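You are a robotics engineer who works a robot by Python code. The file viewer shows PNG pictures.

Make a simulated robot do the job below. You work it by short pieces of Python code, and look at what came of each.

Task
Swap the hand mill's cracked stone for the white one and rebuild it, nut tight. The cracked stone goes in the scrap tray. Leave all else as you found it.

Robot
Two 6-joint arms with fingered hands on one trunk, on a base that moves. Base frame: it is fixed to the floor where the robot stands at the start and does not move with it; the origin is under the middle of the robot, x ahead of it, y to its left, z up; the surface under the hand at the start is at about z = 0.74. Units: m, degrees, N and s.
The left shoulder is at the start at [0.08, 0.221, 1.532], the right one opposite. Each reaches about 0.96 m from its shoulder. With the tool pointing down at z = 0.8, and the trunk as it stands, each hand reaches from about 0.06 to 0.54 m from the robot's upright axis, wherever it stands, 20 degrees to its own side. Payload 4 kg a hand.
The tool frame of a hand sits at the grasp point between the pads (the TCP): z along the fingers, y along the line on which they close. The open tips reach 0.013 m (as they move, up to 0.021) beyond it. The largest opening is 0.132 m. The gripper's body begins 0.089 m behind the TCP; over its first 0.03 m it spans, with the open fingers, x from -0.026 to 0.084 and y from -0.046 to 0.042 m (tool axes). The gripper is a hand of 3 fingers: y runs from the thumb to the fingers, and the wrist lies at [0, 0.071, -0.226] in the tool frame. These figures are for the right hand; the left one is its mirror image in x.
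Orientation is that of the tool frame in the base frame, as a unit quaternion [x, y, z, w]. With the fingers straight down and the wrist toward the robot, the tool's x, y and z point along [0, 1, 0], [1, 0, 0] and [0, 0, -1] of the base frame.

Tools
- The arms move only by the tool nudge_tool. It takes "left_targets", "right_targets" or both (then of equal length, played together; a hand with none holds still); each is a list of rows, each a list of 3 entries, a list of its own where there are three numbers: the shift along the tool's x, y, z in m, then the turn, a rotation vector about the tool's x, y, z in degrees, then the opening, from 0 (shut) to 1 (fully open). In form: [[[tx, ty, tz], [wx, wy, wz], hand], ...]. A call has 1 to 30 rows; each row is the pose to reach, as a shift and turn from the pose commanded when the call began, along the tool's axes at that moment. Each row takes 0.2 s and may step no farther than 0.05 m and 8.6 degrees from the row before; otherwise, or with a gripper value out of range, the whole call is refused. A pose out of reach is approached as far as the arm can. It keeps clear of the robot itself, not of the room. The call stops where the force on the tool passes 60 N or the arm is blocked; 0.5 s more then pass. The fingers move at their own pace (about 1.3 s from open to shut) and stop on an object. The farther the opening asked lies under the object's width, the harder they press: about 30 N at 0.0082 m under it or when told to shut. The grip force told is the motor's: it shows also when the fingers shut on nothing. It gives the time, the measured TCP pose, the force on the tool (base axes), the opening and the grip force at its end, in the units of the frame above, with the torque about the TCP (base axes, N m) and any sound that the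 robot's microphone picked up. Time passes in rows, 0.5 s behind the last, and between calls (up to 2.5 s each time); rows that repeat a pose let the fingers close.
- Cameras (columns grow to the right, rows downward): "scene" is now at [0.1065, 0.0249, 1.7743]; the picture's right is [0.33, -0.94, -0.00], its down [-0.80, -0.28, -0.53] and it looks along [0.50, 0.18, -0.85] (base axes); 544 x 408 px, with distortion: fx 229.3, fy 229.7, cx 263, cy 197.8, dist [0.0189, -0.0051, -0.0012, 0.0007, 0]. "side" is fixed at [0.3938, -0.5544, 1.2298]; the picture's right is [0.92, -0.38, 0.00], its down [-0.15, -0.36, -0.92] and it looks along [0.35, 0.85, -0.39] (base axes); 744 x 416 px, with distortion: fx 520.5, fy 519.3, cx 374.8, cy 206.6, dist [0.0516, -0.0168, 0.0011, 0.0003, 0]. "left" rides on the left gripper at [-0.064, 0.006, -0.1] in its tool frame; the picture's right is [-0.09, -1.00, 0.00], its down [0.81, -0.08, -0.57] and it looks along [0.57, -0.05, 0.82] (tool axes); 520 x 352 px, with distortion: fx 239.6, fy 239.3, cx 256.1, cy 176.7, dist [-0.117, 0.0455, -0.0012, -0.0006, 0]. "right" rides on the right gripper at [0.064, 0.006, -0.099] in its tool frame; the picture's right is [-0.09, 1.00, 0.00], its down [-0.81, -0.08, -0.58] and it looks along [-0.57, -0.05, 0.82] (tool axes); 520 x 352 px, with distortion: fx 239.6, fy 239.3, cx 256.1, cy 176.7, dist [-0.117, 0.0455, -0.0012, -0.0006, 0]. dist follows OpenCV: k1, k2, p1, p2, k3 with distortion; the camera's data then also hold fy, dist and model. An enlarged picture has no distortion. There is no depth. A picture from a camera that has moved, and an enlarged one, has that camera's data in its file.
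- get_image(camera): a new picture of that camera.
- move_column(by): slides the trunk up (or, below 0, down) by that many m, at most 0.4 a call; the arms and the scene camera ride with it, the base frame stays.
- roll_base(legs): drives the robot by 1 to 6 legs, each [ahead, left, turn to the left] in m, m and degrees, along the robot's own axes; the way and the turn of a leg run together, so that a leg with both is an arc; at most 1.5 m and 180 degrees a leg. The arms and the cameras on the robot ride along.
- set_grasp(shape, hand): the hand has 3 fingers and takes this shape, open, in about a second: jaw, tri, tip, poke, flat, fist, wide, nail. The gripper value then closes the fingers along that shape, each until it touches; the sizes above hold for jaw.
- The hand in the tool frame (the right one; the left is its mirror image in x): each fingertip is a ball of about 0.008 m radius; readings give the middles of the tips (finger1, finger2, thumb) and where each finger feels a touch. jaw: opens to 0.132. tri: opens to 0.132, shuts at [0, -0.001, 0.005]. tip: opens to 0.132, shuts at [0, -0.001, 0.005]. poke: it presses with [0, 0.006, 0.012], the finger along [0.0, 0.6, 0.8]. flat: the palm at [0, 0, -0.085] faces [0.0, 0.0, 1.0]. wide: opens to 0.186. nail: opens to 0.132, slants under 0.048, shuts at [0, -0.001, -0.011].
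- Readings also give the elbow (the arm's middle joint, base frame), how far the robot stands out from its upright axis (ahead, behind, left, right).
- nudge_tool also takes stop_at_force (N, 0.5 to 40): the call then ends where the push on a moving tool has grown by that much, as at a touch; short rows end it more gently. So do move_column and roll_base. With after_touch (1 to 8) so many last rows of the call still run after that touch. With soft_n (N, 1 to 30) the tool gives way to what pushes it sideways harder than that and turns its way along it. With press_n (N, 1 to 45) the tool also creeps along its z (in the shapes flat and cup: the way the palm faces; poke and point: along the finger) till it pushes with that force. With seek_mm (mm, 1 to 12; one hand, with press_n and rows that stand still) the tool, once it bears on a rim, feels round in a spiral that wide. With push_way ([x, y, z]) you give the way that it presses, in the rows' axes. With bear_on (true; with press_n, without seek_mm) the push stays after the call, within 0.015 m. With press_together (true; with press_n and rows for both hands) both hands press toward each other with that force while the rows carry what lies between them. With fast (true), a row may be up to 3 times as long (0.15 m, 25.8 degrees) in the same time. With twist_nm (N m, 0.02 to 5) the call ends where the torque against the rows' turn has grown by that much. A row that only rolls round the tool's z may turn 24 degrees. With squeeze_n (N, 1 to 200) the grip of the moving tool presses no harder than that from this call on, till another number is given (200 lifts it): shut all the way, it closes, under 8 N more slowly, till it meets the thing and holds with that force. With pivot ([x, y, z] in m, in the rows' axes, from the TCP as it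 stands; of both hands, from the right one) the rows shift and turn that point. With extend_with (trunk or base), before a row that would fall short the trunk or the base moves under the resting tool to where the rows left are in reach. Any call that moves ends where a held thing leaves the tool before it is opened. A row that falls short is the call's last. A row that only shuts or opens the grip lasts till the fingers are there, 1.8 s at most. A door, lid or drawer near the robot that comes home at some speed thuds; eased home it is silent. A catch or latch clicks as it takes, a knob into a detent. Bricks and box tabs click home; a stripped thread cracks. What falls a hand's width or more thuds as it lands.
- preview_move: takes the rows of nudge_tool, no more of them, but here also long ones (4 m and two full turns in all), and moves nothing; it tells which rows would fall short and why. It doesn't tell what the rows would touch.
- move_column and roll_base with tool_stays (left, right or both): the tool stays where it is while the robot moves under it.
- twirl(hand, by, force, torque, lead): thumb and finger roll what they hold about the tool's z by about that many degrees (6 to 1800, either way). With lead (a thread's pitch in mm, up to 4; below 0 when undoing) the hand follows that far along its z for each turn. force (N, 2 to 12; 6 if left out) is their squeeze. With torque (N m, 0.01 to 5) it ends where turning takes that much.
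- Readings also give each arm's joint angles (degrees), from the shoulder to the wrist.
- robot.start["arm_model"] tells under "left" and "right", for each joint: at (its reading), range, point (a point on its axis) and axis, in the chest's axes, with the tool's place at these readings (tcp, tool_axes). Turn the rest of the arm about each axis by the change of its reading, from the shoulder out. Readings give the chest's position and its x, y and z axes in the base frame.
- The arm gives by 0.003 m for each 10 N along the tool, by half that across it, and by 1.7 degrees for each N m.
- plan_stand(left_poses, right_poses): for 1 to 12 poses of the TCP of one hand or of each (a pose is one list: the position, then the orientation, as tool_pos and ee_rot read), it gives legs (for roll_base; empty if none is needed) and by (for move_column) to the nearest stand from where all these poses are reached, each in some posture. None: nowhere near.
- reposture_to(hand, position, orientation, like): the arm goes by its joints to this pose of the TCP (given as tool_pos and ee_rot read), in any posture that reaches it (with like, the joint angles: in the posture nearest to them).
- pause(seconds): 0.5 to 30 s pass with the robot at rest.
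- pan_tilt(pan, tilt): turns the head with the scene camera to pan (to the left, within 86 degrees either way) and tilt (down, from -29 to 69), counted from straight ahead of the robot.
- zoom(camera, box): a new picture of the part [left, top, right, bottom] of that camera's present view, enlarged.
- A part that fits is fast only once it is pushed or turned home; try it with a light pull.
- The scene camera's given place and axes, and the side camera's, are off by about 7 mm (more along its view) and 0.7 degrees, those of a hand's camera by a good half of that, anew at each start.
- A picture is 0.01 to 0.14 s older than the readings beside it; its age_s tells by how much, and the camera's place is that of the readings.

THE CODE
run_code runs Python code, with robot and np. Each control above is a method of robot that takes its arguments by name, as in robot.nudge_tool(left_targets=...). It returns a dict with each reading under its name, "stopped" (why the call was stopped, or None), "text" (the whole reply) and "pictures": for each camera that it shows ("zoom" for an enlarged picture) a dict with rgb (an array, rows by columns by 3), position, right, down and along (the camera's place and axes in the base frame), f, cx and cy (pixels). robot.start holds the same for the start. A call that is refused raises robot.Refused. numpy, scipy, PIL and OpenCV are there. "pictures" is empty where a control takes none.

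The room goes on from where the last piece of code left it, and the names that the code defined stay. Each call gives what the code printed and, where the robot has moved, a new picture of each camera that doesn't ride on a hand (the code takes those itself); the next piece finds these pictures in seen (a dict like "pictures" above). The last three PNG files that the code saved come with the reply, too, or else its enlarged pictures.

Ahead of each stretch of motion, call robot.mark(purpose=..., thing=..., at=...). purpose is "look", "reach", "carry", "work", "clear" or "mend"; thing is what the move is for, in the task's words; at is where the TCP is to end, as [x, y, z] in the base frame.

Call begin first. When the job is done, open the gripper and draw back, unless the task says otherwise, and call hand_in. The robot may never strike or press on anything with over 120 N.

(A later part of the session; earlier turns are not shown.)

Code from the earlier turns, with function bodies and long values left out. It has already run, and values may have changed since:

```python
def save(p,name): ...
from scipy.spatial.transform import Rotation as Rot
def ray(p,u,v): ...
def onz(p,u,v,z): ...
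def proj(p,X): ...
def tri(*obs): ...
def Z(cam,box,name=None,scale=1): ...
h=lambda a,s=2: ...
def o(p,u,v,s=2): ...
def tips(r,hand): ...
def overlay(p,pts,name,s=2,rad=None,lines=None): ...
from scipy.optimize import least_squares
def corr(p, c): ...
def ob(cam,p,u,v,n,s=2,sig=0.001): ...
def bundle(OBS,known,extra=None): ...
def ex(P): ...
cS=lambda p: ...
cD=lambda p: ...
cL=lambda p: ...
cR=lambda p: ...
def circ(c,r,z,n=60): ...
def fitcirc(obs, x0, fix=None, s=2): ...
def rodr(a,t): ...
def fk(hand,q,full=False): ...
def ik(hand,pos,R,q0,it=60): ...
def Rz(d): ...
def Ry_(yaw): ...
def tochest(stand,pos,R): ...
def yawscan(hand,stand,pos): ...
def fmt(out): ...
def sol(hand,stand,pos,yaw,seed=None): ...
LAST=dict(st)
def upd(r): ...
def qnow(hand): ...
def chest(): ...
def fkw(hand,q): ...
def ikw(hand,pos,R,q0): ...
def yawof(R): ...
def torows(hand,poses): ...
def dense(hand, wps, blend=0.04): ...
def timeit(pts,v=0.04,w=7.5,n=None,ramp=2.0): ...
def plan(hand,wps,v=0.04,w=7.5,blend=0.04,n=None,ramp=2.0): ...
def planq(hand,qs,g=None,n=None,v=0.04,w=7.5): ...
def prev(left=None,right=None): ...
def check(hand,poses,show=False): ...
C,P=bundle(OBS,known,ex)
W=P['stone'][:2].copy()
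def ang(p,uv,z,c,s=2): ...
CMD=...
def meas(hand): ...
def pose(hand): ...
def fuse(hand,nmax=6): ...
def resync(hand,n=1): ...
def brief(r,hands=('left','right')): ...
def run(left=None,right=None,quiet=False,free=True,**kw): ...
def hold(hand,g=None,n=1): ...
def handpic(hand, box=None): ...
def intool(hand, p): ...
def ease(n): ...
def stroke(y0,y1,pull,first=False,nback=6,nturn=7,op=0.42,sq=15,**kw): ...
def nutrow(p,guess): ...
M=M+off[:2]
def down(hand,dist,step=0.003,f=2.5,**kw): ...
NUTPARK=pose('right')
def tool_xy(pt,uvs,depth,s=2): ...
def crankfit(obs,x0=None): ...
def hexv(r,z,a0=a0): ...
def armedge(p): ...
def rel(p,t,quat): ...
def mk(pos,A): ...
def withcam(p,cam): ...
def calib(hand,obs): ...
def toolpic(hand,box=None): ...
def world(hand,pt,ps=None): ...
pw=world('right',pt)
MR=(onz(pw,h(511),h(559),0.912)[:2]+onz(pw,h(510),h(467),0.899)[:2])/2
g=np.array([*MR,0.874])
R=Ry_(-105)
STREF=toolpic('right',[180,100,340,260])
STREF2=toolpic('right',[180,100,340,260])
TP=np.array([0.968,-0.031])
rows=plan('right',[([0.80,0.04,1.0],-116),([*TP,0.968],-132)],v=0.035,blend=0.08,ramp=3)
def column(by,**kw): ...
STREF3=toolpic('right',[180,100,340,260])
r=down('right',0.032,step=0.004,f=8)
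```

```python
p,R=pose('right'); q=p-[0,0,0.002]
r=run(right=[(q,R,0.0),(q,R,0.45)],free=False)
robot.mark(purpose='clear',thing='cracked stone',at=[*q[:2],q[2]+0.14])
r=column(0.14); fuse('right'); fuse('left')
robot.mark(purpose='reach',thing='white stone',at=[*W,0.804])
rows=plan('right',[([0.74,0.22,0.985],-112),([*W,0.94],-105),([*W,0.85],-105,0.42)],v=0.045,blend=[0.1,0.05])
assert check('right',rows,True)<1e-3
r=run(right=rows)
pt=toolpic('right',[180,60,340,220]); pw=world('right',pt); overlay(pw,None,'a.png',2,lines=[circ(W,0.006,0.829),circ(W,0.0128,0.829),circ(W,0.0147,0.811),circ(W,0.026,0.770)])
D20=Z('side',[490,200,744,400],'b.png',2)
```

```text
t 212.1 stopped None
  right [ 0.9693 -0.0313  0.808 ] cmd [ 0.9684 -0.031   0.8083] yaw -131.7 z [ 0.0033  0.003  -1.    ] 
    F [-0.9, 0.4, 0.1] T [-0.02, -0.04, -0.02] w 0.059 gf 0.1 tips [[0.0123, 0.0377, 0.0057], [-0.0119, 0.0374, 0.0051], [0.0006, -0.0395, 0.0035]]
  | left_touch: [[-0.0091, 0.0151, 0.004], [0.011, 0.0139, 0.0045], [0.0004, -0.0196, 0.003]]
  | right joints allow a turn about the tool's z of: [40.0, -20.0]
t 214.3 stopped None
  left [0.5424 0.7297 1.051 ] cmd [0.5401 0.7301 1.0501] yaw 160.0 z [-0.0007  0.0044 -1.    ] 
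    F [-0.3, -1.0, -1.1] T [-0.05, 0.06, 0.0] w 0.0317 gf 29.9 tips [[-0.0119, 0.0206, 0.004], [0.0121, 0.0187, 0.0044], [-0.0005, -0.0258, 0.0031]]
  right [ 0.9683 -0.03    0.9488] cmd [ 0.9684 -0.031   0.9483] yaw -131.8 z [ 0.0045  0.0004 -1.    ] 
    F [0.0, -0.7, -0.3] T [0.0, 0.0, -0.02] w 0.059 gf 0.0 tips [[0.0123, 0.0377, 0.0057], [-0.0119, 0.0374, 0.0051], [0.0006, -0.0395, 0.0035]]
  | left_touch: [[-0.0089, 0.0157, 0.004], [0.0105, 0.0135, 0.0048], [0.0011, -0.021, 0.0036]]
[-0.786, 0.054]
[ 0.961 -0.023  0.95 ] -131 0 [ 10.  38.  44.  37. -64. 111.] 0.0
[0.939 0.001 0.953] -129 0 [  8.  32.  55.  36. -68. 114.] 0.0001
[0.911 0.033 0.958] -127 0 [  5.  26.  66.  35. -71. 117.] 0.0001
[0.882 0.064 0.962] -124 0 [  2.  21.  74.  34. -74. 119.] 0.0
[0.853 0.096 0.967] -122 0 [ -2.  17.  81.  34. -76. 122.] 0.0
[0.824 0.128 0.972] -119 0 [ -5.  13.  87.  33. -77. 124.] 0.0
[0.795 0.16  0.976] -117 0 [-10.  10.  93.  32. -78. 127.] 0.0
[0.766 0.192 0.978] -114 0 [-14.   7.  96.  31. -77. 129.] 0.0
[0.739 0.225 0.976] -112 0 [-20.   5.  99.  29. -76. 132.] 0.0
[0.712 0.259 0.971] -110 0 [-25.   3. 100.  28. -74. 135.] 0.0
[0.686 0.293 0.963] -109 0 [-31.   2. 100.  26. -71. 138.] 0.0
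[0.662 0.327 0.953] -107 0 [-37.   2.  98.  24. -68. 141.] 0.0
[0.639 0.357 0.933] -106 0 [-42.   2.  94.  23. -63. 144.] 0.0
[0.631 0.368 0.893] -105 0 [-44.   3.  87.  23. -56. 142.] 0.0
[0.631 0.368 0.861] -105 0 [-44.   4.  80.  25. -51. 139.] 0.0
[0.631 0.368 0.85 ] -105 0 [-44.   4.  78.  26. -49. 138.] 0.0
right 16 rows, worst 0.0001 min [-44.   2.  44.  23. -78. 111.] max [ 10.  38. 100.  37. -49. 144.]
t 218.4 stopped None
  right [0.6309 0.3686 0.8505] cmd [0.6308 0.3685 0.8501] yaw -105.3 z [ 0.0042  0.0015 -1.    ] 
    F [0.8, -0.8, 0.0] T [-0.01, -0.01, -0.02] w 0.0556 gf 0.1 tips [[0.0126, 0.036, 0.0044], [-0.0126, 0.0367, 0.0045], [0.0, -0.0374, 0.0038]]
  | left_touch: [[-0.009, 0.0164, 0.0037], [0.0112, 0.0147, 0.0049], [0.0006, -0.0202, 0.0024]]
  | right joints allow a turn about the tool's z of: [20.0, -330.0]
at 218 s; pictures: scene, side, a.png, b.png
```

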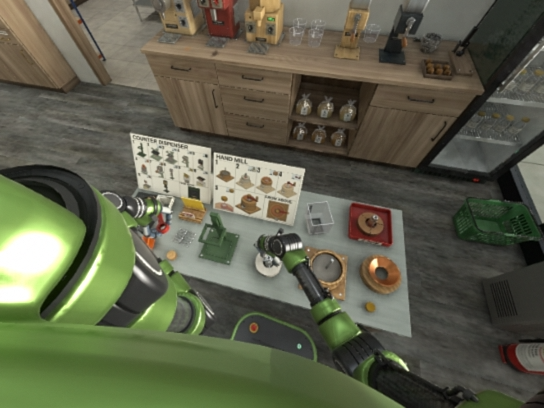

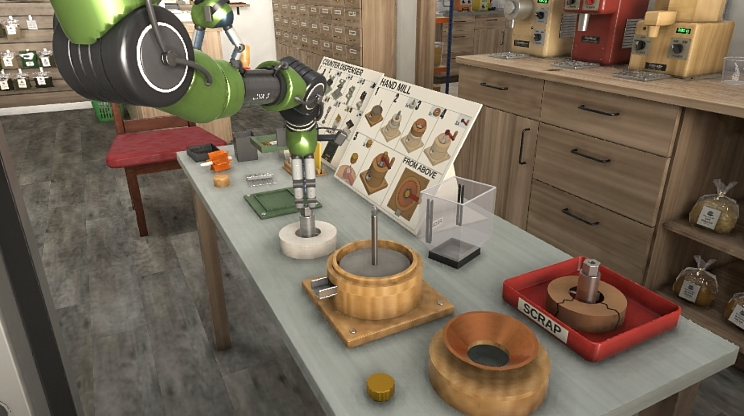

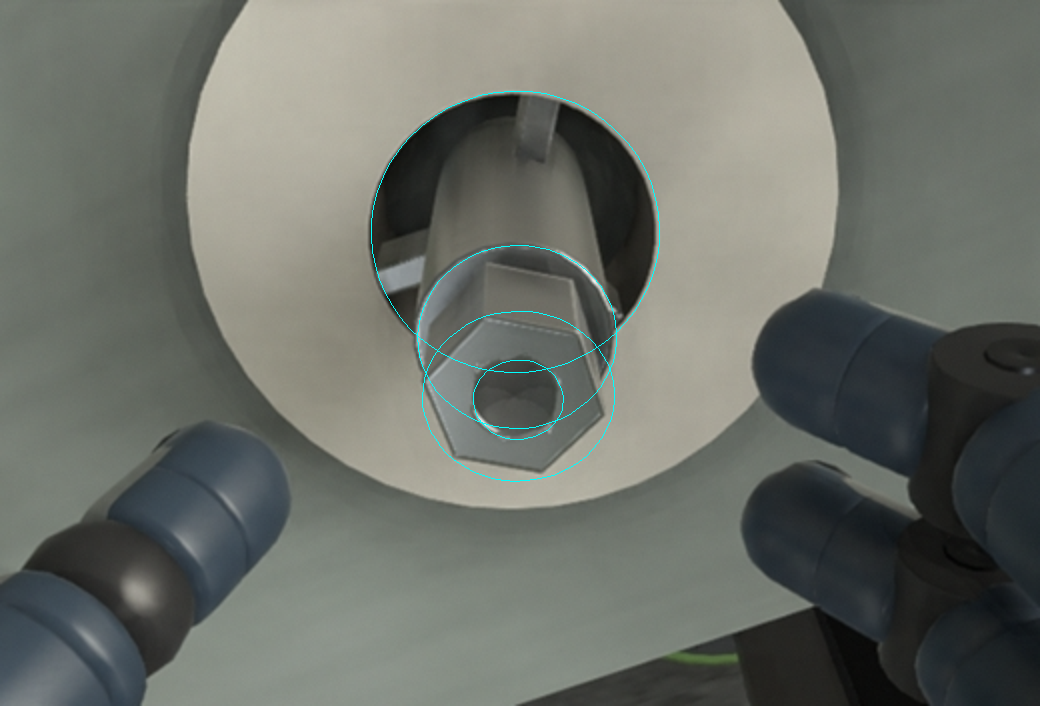

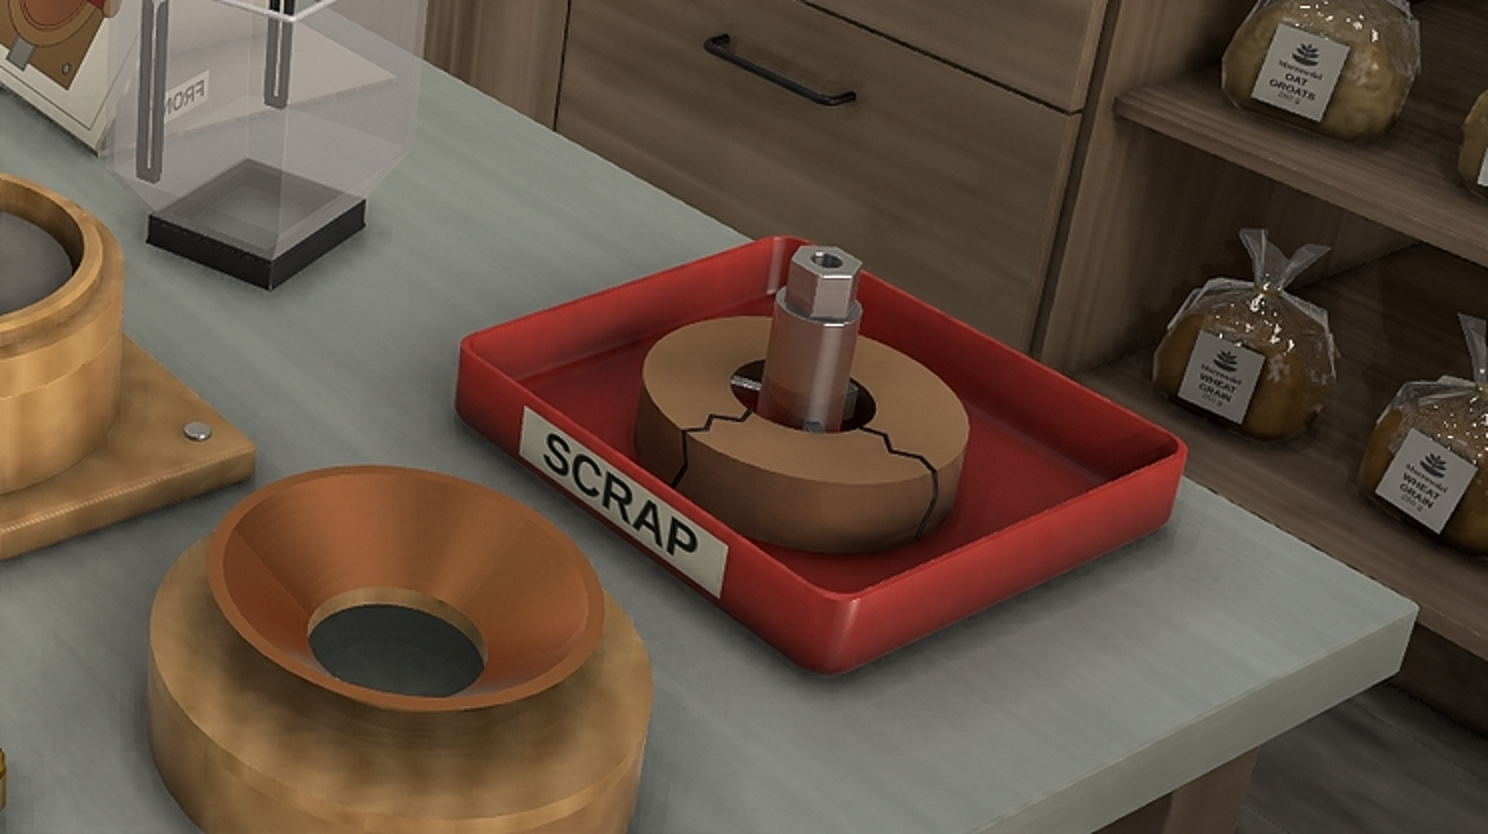

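```python
WR=onz(pw,h(515),h(396),0.829)[:2]; print(WR,[ang(pw,uv,0.829,WR) for uv in [(485,319),(577,333),(604,414),(543,471),(454,457),(425,380)]])
g=np.array([*WR,0.803]); R=Ry_(-105)
r=run(right=plan('right',[(g,-105,0.36)],v=0.016)+[(g,R,0.36)]+[(g,R,0.0)]*3,squeeze_n=35,free=False)
WREF=toolpic('right',[180,60,340,260]); overlay(WREF,None,'a.png',2); WHITE0=pose('right')
```

```text
[0.6317 0.3686] [(0.0117, -0.6), (0.012, -60.8), (0.0123, -122.7), (0.0125, 178.7), (0.0127, 118.7), (0.0121, 58.8)]
t 222.0 stopped None
  right [0.6327 0.3704 0.8024] cmd [0.6317 0.3686 0.803 ] yaw -105.1 z [ 0.0034 -0.0045 -1.    ] 
    F [0.2, 3.1, 1.0] T [-0.05, 0.04, 0.06] w 0.0215 gf 30.5 tips [[0.0117, 0.0168, 0.0051], [-0.012, 0.0146, 0.0058], [0.0002, -0.0199, 0.0029]]
  | left_mean force: [-0.14, 0.0, -1.24]
  | left_touch: [[-0.0087, 0.015, 0.0039], [0.0115, 0.0156, 0.0053], [0.0011, -0.0198, 0.0025]]
  | right_mean force: [0.0, 0.58, 0.03]
  | right_touch: [[0.0097, 0.0128, 0.0049], [-0.0083, 0.0112, 0.0054], [0.0011, -0.0144, 0.003]]
  | right joints allow a turn about the tool's z of: [20.0, -110.0]
at 222 s; pictures: scene, side, a.png
```

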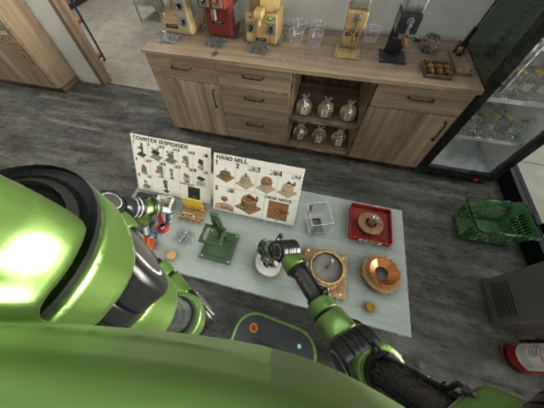

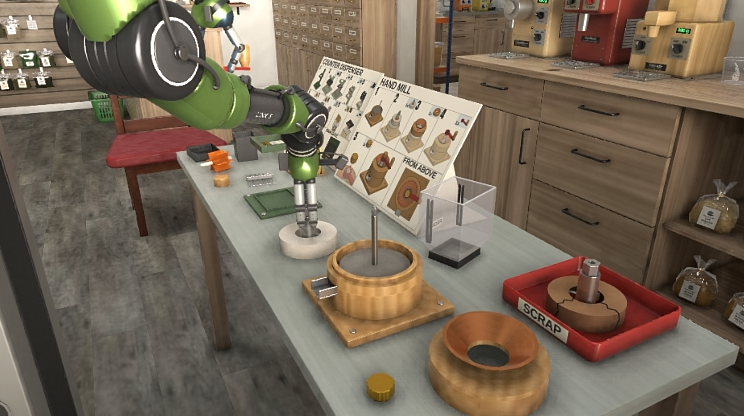

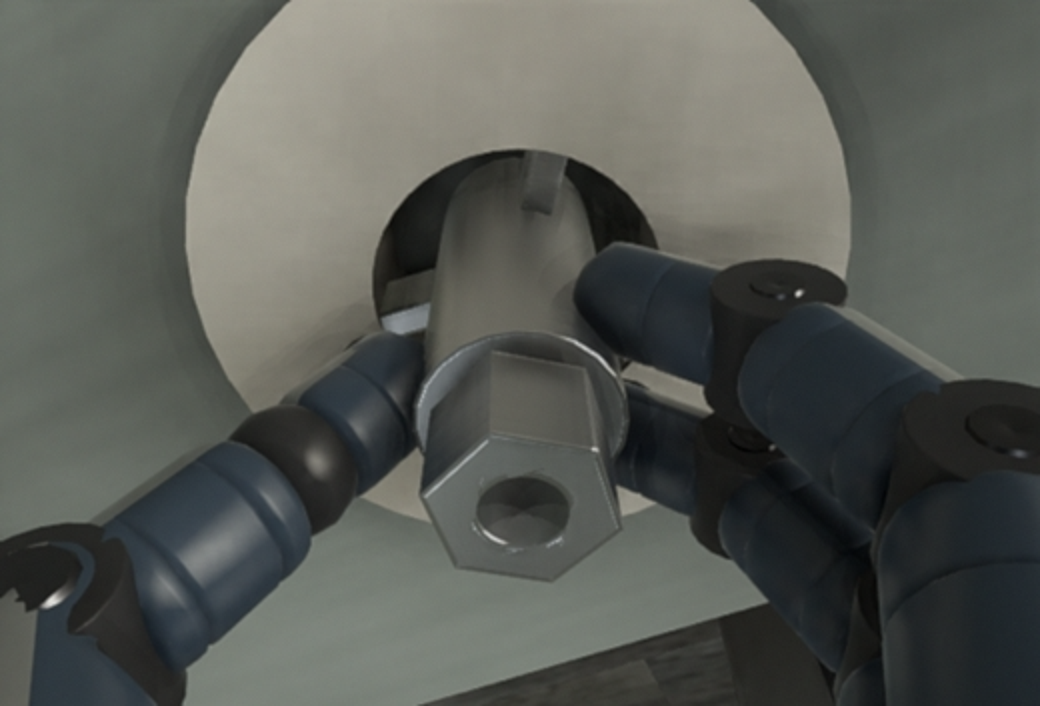

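```python
robot.mark(purpose='carry',thing='white stone: onto the spindle',at=[*MR,0.874])
rows=plan('right',[([*WR,0.90],-105),([0.650,0.275,1.003],-101),([*MR,1.003],-98),([*MR,0.990],-98)],v=0.033,blend=[0.05,0.05,0.01],ramp=3)
assert check('right',rows,True)<1e-3
r=run(right=rows,free=False)
WREF2=toolpic('right',[180,60,340,260]); overlay(WREF2,None,'a.png',2)
D21=Z('side',[325,150,425,240],'b.png',2)
S7=Z('scene',[300,225,365,290],'c.png',2)
```

```text
[0.632 0.369 0.808] -105 0 [-44.   7.  67.  29. -42. 133.] 0.0001
[0.632 0.369 0.824] -105 0 [-44.   6.  71.  28. -45. 135.] 0.0
[0.632 0.369 0.851] -105 0 [-44.   5.  78.  26. -50. 138.] 0.0
[0.632 0.365 0.883] -105 0 [-43.   3.  85.  24. -55. 140.] 0.0
[0.635 0.353 0.912] -104 0 [-42.   2.  91.  24. -60. 141.] 0.0
[0.638 0.334 0.938] -104 0 [-39.   0.  97.  25. -66. 139.] 0.0
[0.643 0.313 0.961] -103 0 [-36.  -1. 102.  27. -71. 137.] 0.0
[0.647 0.29  0.983] -102 0 [-33.  -2. 107.  28. -76. 135.] 0.0
[0.652 0.262 0.997] -101 0 [-28.  -3. 110.  30. -81. 132.] 0.0
[0.658 0.231 1.003] -100 0 [-23.  -4. 112.  33. -85. 128.] 0.0
[0.664 0.2   1.003] -99 0 [-18.  -4. 113.  35. -88. 123.] 0.0
[0.67  0.168 1.003] -99 0 [-13.  -5. 113.  37. -91. 119.] 0.0
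[0.675 0.142 1.003] -98 0 [ -8.  -5. 113.  38. -94. 115.] 0.0
[0.677 0.131 0.995] -98 0 [ -6.  -5. 112.  39. -94. 112.] 0.0
[0.677 0.13  0.99 ] -98 0 [ -6.  -5. 111.  39. -94. 112.] 0.0
right 15 rows, worst 0.0001 min [-44.  -5.  67.  24. -94. 112.] max [ -6.   7. 113.  39. -42. 141.]
t 225.6 stopped None
  right [0.6792 0.1297 0.9904] cmd [0.6774 0.1304 0.99  ] yaw -98.1 z [-0.0001 -0.002  -1.    ] 
    F [-0.4, 1.1, -8.6] T [-0.02, 0.03, -0.02] w 0.0211 gf 30.4 tips [[0.0117, 0.0168, 0.0051], [-0.012, 0.0146, 0.0058], [0.0, -0.019, 0.0029]]
  | left_touch: [[-0.0083, 0.0168, 0.0037], [0.0113, 0.0148, 0.0046], [0.0004, -0.0201, 0.0032]]
  | right_touch: [[0.0081, 0.0148, 0.0053], [-0.0086, 0.011, 0.0055], [0.001, -0.0119, 0.0027]]
  | right joints allow a turn about the tool's z of: [50.0, -30.0]
at 226 s; pictures: scene, side, a.png, b.png, c.png
```

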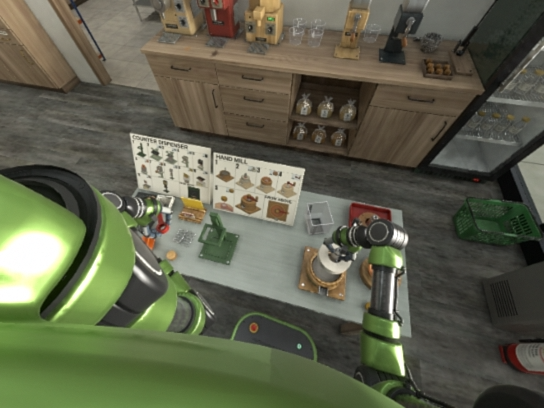

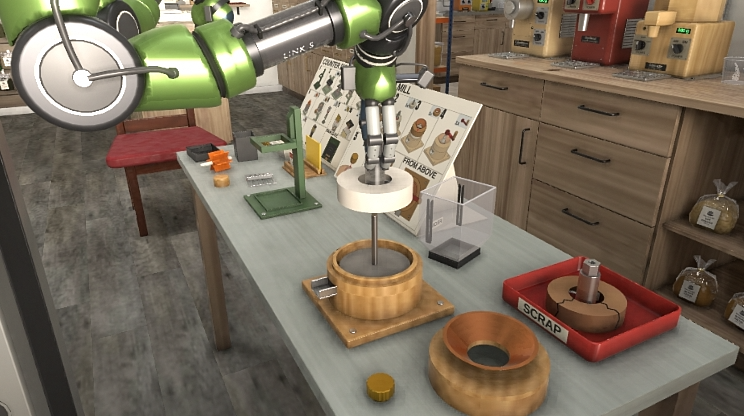

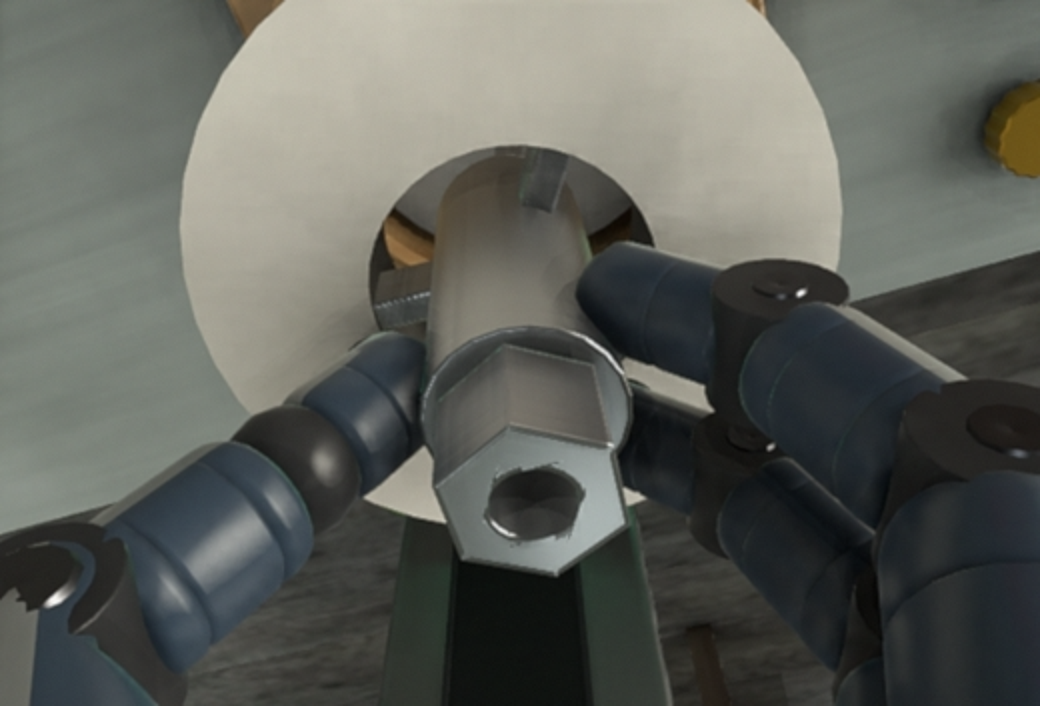

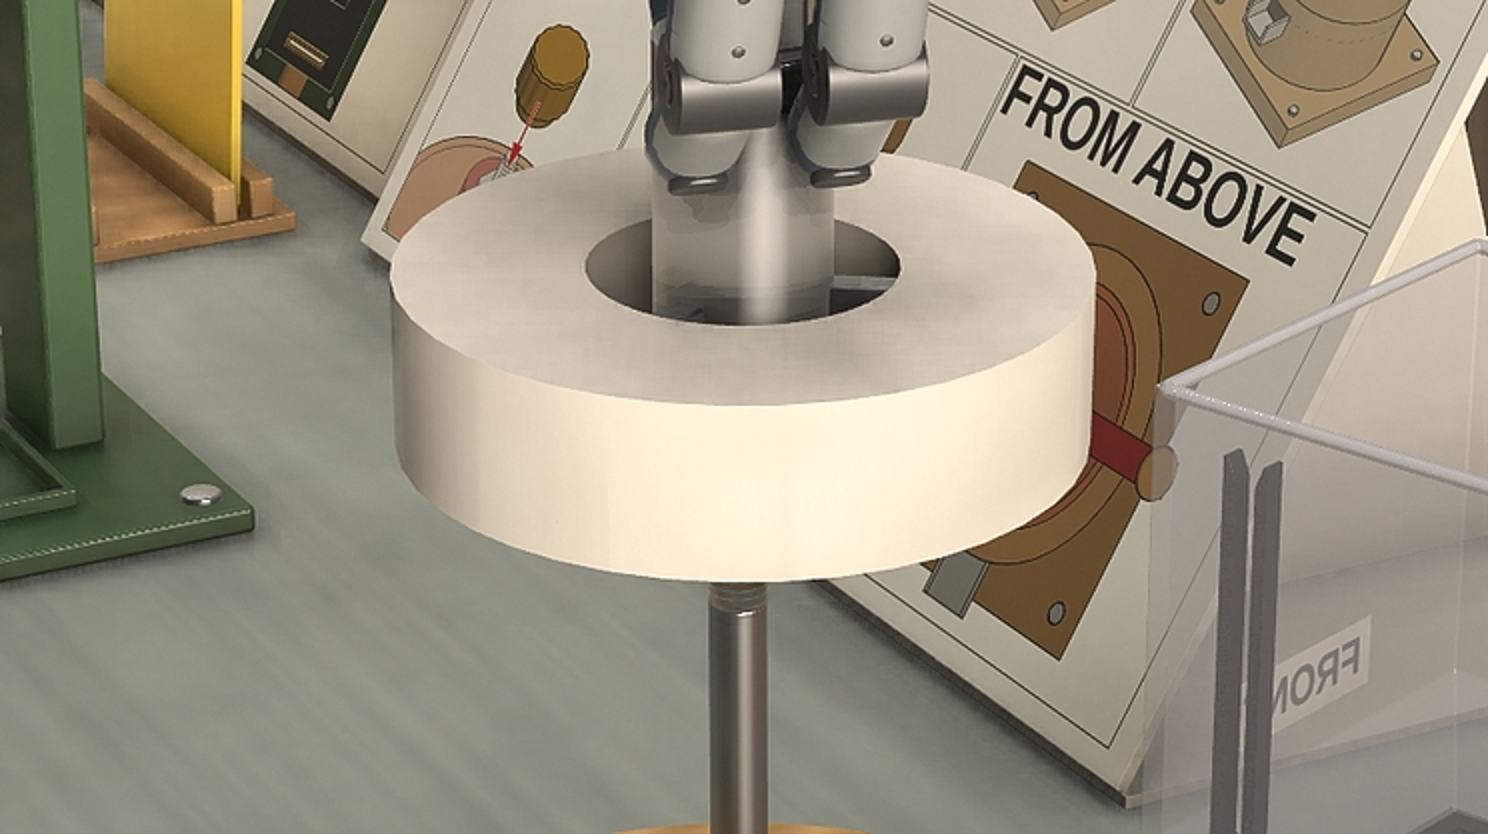

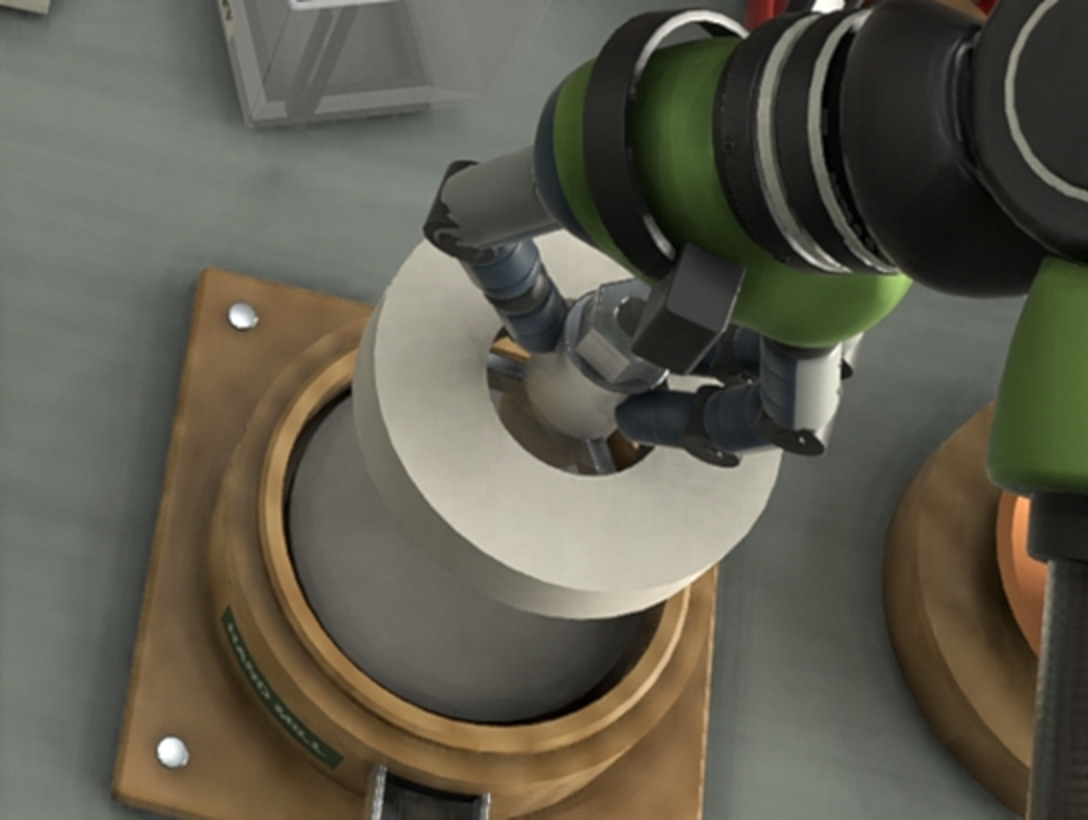

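```python
def fitstone(obs,x0,s=2,prior=None):
    # obs: (pic,kind,par,points); kind 'c': circle (r,z) ; 'p': point in the body frame
    def res(x):
        Rm=Rot.from_rotvec([x[3],x[4],0]).as_matrix()@Rz(np.degrees(x[5])); r=[]
        for p,kind,par,pts_ in obs:
            for k,(u,v) in enumerate(pts_):
                o_,d=ray(p,h(u,s),h(v,s)); o_=Rm.T@(o_-x[:3]); d=Rm.T@d
                if kind=='c':
                    X=o_+d*(par[1]-o_[2])/d[2]; n=np.r_[X[:2]/np.hypot(*X[:2]),0]; e=np.hypot(*X[:2])-par[0]
                    t=np.array([-n[1],n[0],0]); m=np.cross(t,d); m/=np.linalg.norm(m); r.append(e*abs(n@m))
                else:
                    X=np.array(par[k])-o_; r+=list(np.cross(X,d))
        return np.array(r)*1000
    so=least_squares(res,x0,x_scale=0.01); x=so.x
    print('pos',x[:3],'tilt deg',np.degrees(x[3:5]),'phi',round(np.degrees(x[5]),1),'rms',round(np.sqrt(np.mean(so.fun**2)),2)); return x
def hexp(ks,r=0.0127,z=0.089): return [[r*np.cos(np.radians(60*k)),r*np.sin(np.radians(60*k)),z] for k in ks]
p1=world('right',WREF,WHITE0); p2=world('right',WREF2)
O1=[(p1,'p',hexp([0,-1,-2,-3,2,1]),[(489,435),(599,450),(623,529),(553,581),(455,568),(420,497)]),
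    (p1,'c',(0.026,0.030),[(373,280),(402,205),(520,149),(620,187),(658,245)]),
    (p1,'c',(0.0585,0.030),[(186,215),(289,1),(752,1),(851,220),(252,412),(428,521),(660,514),(215,90),(828,105)]),
    (p1,'c',(0.0147,0.071),[(416,420),(520,332),(627,412),(450,356),(595,355)])]
O2=[(p2,'p',hexp([0,-1,-2,-3,2,1]),[(508,425),(614,448),(628,526),(556,576),(462,561),(434,488)]),
    (p2,'c',(0.026,0.030),[(369,275),(400,198),(515,145),(615,183),(654,242)]),
    (p2,'c',(0.0585,0.030),[(180,220),(283,1),(748,1),(843,215),(248,412),(440,523),(210,92),(820,103)]),
    (p2,'c',(0.0147,0.071),[(421,415),(528,326),(632,408),(457,349),(600,350)])]
x1=fitstone(O1,[*WR,0.74,0,0,0]); x2=fitstone(O2,[*MR,0.926,0,0,0.1])
ps=cD(D21)
O3=[(ps,'c',(0.0585,0.030),[(390,272),(480,359),(600,394),(745,406),(890,394),(1010,357),(1097,275),(480,192),(1000,187)]),
    (ps,'c',(0.0585,0.0),[(396,445),(480,528),(600,568),(745,582),(890,568),(1000,533),(1091,450)]),
    (ps,'c',(0.026,0.030),[(585,267),(745,325),(901,267),(650,313),(840,312),(640,225),(850,226)])]
x3=fitstone(O3,[*MR,0.926,0,0,0.1])
print('spindle px',(proj(ps,[[*MR,0.88],[*MR,0.90],[*M,0.88]])+0.5)*2-0.5)
print('spindle by side',[onz(ps,h(738),h(600),z_) for z_ in (0.893,0.895,0.897)])
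```

```text
pos [0.6298 0.3691 0.7402] tilt deg [0.2363 0.938 ] phi -1.6 rms 0.33
pos [0.6766 0.1323 0.9257] tilt deg [ 2.052  -0.1492] phi 1.3 rms 0.14
pos [0.6805 0.1353 0.927 ] tilt deg [ 1.2286 -0.1727] phi -815.9 rms 0.24
spindle px [[739.7539 699.1362]
 [738.9429 592.5441]
 [739.7291 697.7027]]
spindle by side [array([0.6821, 0.142 , 0.893 ]), array([0.6803, 0.1379, 0.895 ]), array([0.6786, 0.1338, 0.897 ])]
at 226 s; pictures: none, as the robot has not moved
```

```python
pt=toolpic('right',[235,85,280,125]); pw=world('right',pt)
im=np.clip((pt['rgb']/255.)**0.7*255,0,255).astype(np.uint8); pw['rgb']=im
overlay(pw,None,'a.png',2,lines=[circ(MR,0.005,z_) for z_ in (0.912,0.905,0.895)])
pt=toolpic('right'); pw=world('right',pt); overlay(pw,[P['bFR'],P['bBL'],P['bFL'],P['bBR'],[*NUTPARK[0][:2],0.760]],'b.png',3)
```

```text
at 226 s; pictures: a.png, b.png
```

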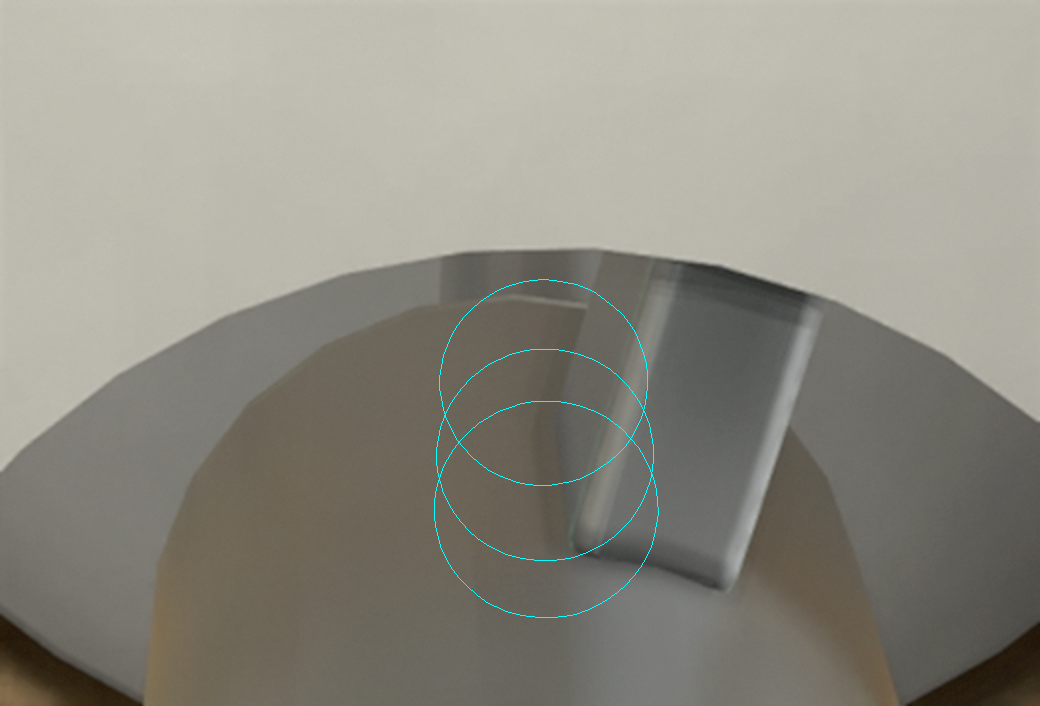

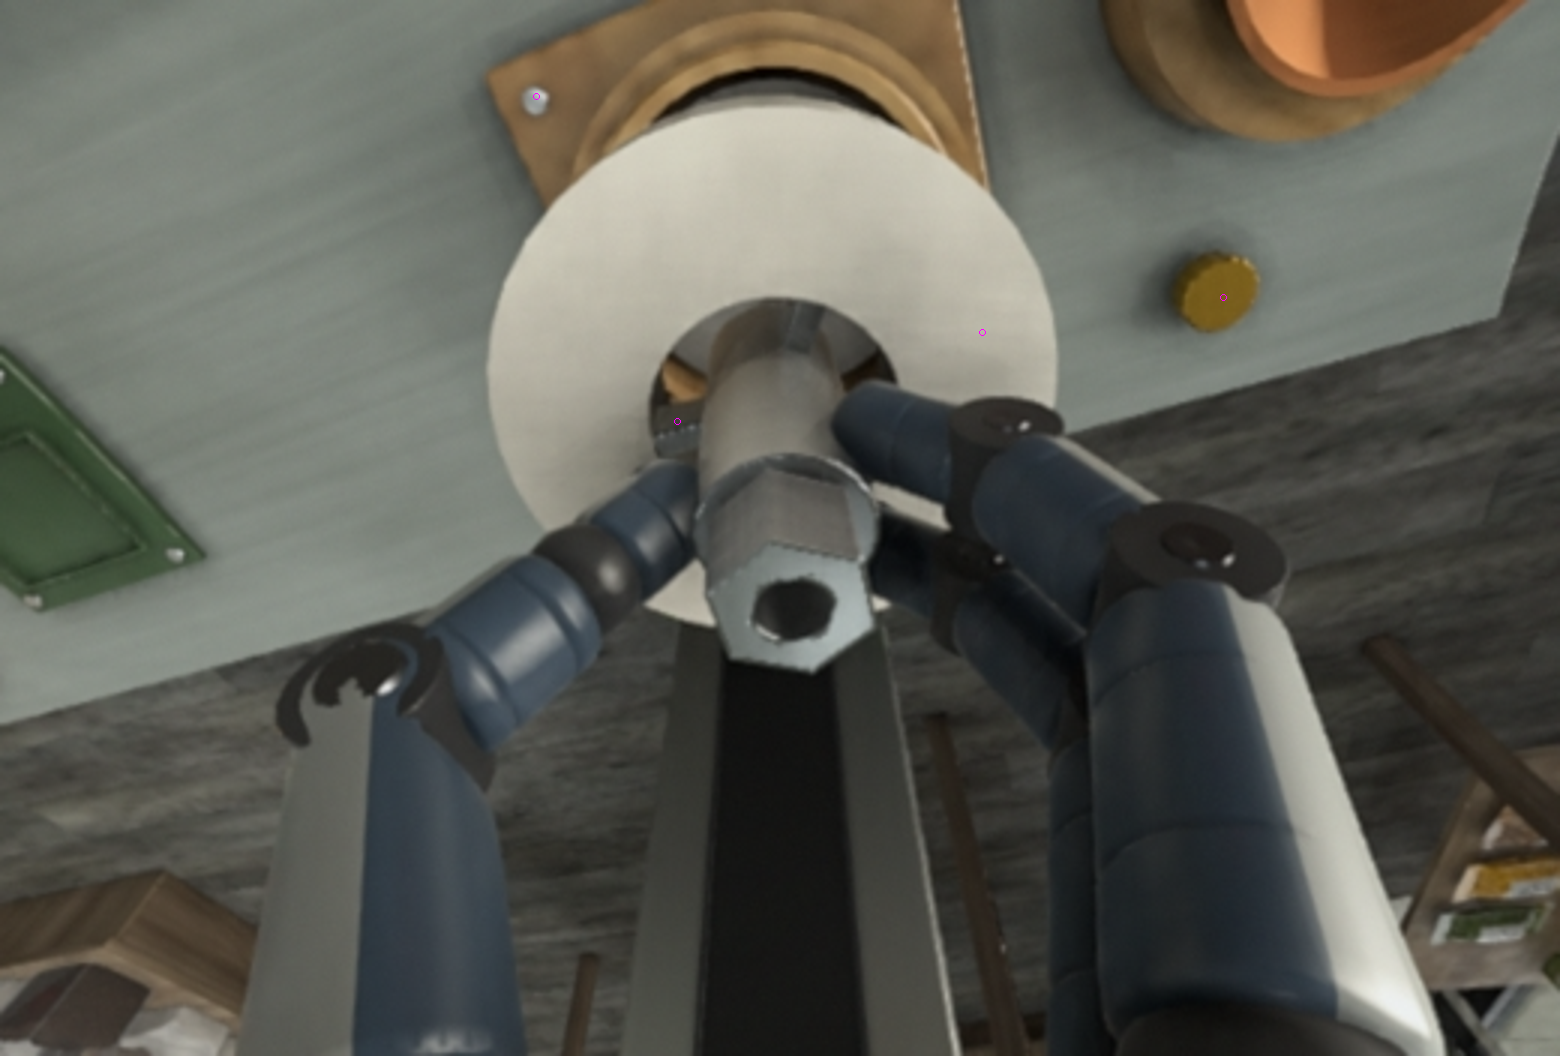

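```python
p,R=pose('right'); B=np.array([MR[0]+0.0011,MR[1]+0.0016,0.926])
dR=Rz(3.0)@Rot.from_rotvec(np.radians([-1.7,0.6,0])).as_matrix()
R2_=dR@R; Boff=dR@(p-B); print(Boff)
def at(zb): return np.r_[MR,zb]+Boff
rows=[((p+at(0.920))/2,Rot.from_rotvec(0.5*Rot.from_matrix(dR).as_rotvec()).as_matrix()@R,0.0)]+[(at(z_),R2_,0.0) for z_ in (0.920,0.917,0.914,0.911,0.908,0.904,0.899,0.894,0.889)]
r=run(right=rows,stop_at_force=5,free=False)
WREF3=toolpic('right',[180,60,340,260]); overlay(WREF3,None,'a.png',2)
D22=Z('side',[325,170,425,280],'b.png',2)
```

```text
[-0.0004  0.0003  0.064 ]
t 228.0 stopped None
  right [0.6772 0.1319 0.9535] cmd [0.6769 0.1306 0.953 ] yaw -94.9 z [-0.0134 -0.0334 -0.9994] 
    F [0.0, 0.1, -10.5] T [-0.01, -0.01, -0.01] w 0.0211 gf 29.8 tips [[0.0117, 0.0168, 0.0051], [-0.012, 0.0146, 0.0058], [0.0, -0.019, 0.0029]]
  | left_touch: [[-0.0087, 0.016, 0.0044], [0.0104, 0.0156, 0.0052], [0.0015, -0.0206, 0.0026]]
  | right_touch: [[0.0088, 0.0129, 0.0053], [-0.0084, 0.0111, 0.0049], [0.0004, -0.0131, 0.0026]]
  | right joints allow a turn about the tool's z of: [60.0, -40.0]
at 228 s; pictures: scene, side, a.png, b.png
```

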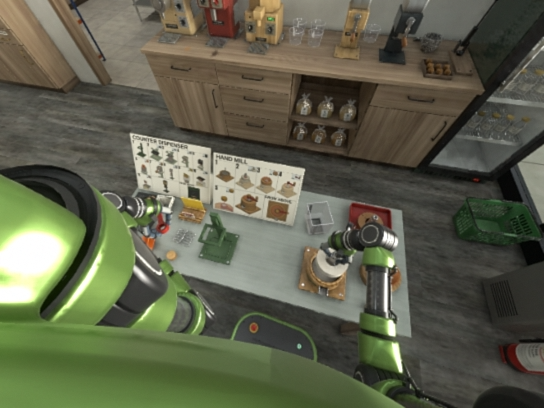

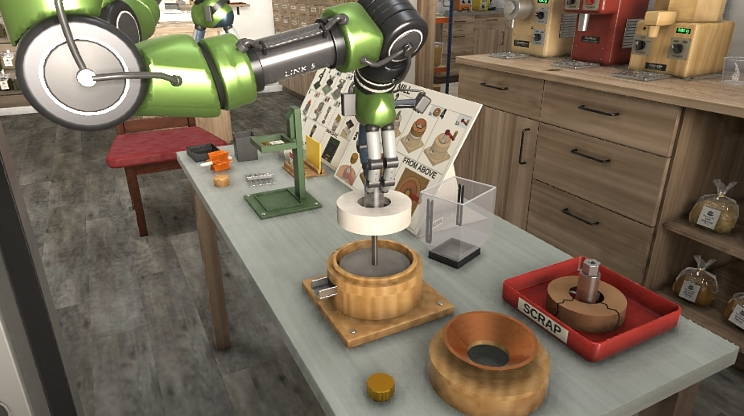

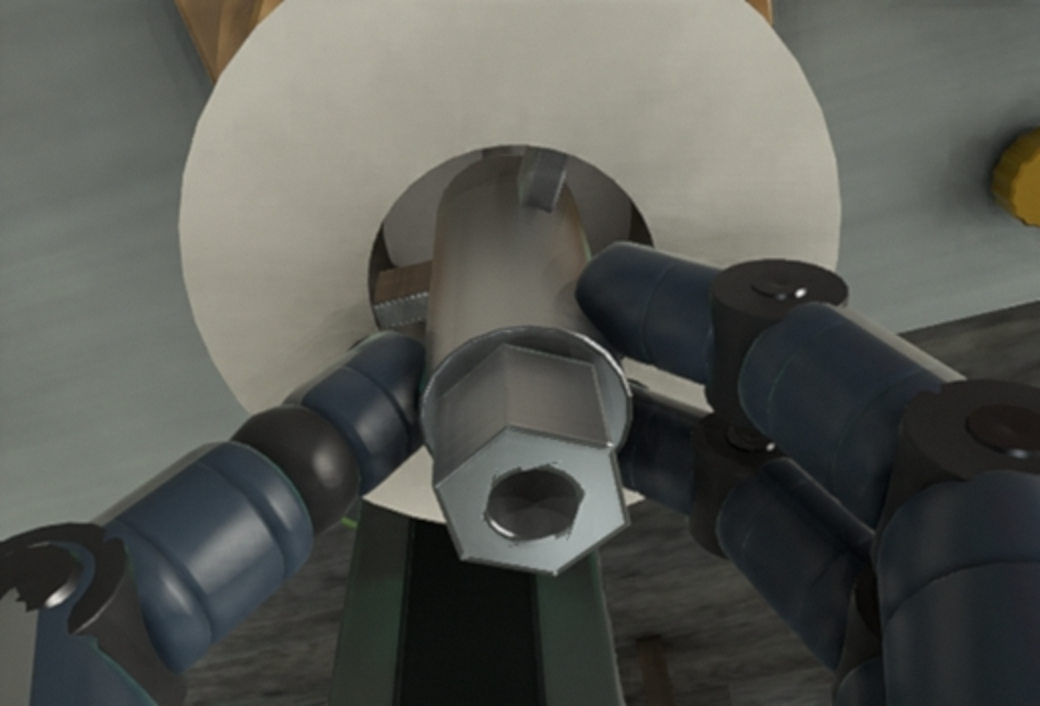

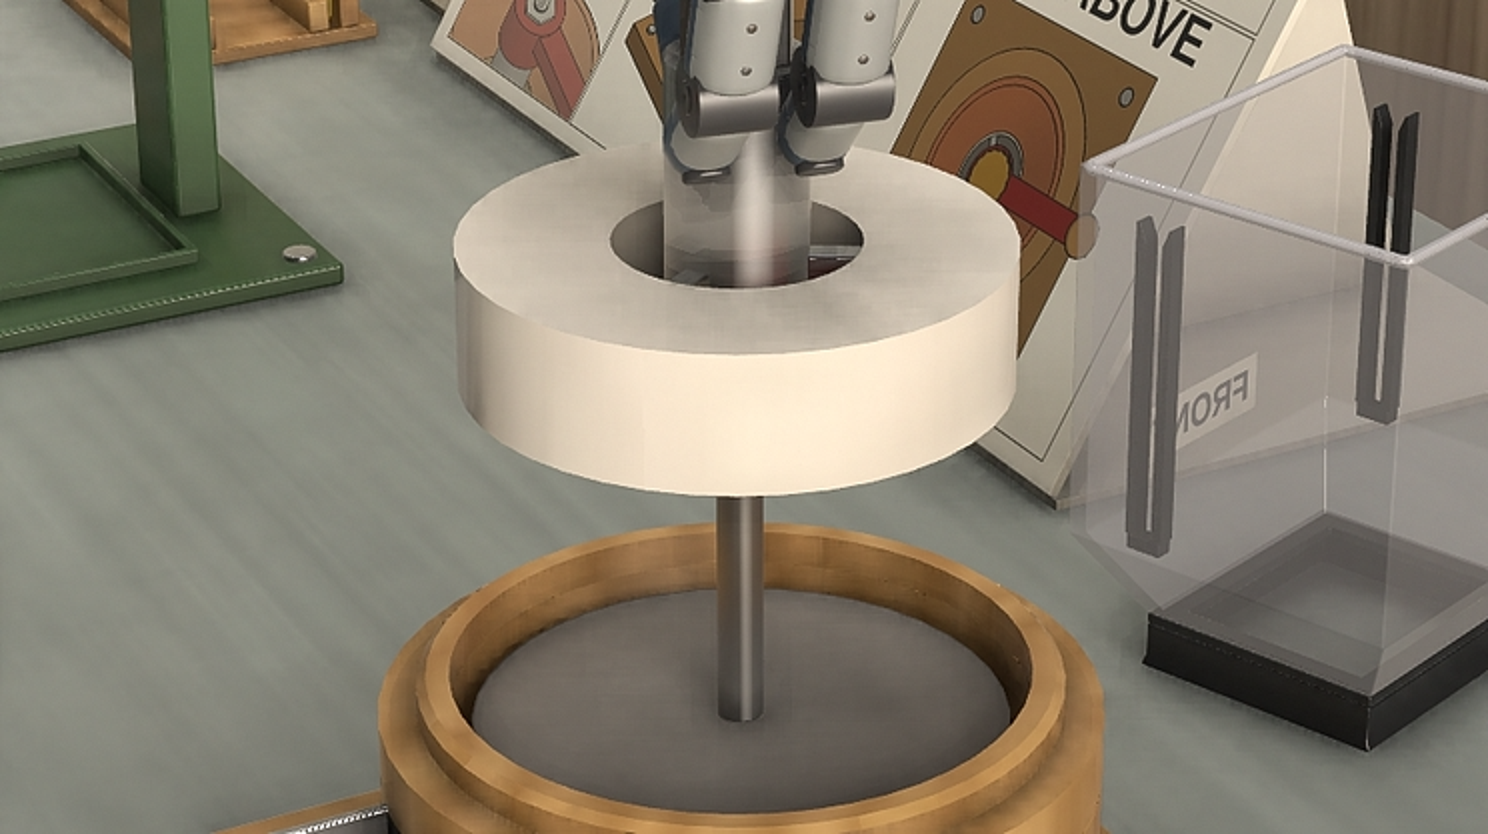

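```python
p,R=pose('right'); q=p+[0.0004,0,0]
rows=[(q-[0,0,d],R,0.0) for d in list(np.arange(0.005,0.071,0.005))+[0.074,0.077,0.080,0.083,0.086]]
old=pose('right')
r=run(right=rows,stop_at_force=9,free=False)
if r['stopped']: CMD['right']=[np.r_[q[:2],meas('right')[0][2]],R,3]
WREF3=toolpic('right',[180,100,340,260]); overlay(WREF3,None,'a.png',2)
D22=Z('side',[310,150,450,320],'b.png',2)
```

```text
t 232.6 stopped stopped in row 19 (right hand): the force on the tool changed by as much as was asked; the commanded pose now lies on the row's line, as far along as the tool got
  right [0.6786 0.1316 0.8722] cmd [0.6786 0.1316 0.8722] yaw -94.8 z [-0.0134 -0.0335 -0.9994] 
    F [-1.2, -0.8, -7.8] T [0.0, 0.01, 0.05] w 0.0216 gf 30.0 tips [[0.0117, 0.0168, 0.0051], [-0.012, 0.0146, 0.0058], [0.0, -0.019, 0.0029]]
  | left_touch: [[-0.0096, 0.0158, 0.004], [0.0108, 0.0147, 0.0047], [0.0009, -0.0197, 0.0027]]
  | right_touch: [[0.0082, 0.013, 0.0043], [-0.0088, 0.0119, 0.0042], [0.0006, -0.0141, 0.0034]]
  | right joints allow a turn about the tool's z of: [60.0, -60.0]
  | stopped in row 19 (right hand): the force on the tool changed by as much as was asked; the commanded pose now lies on the row's line, as far along as the tool got
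at 233 s; pictures: scene, side, a.png, b.png
```

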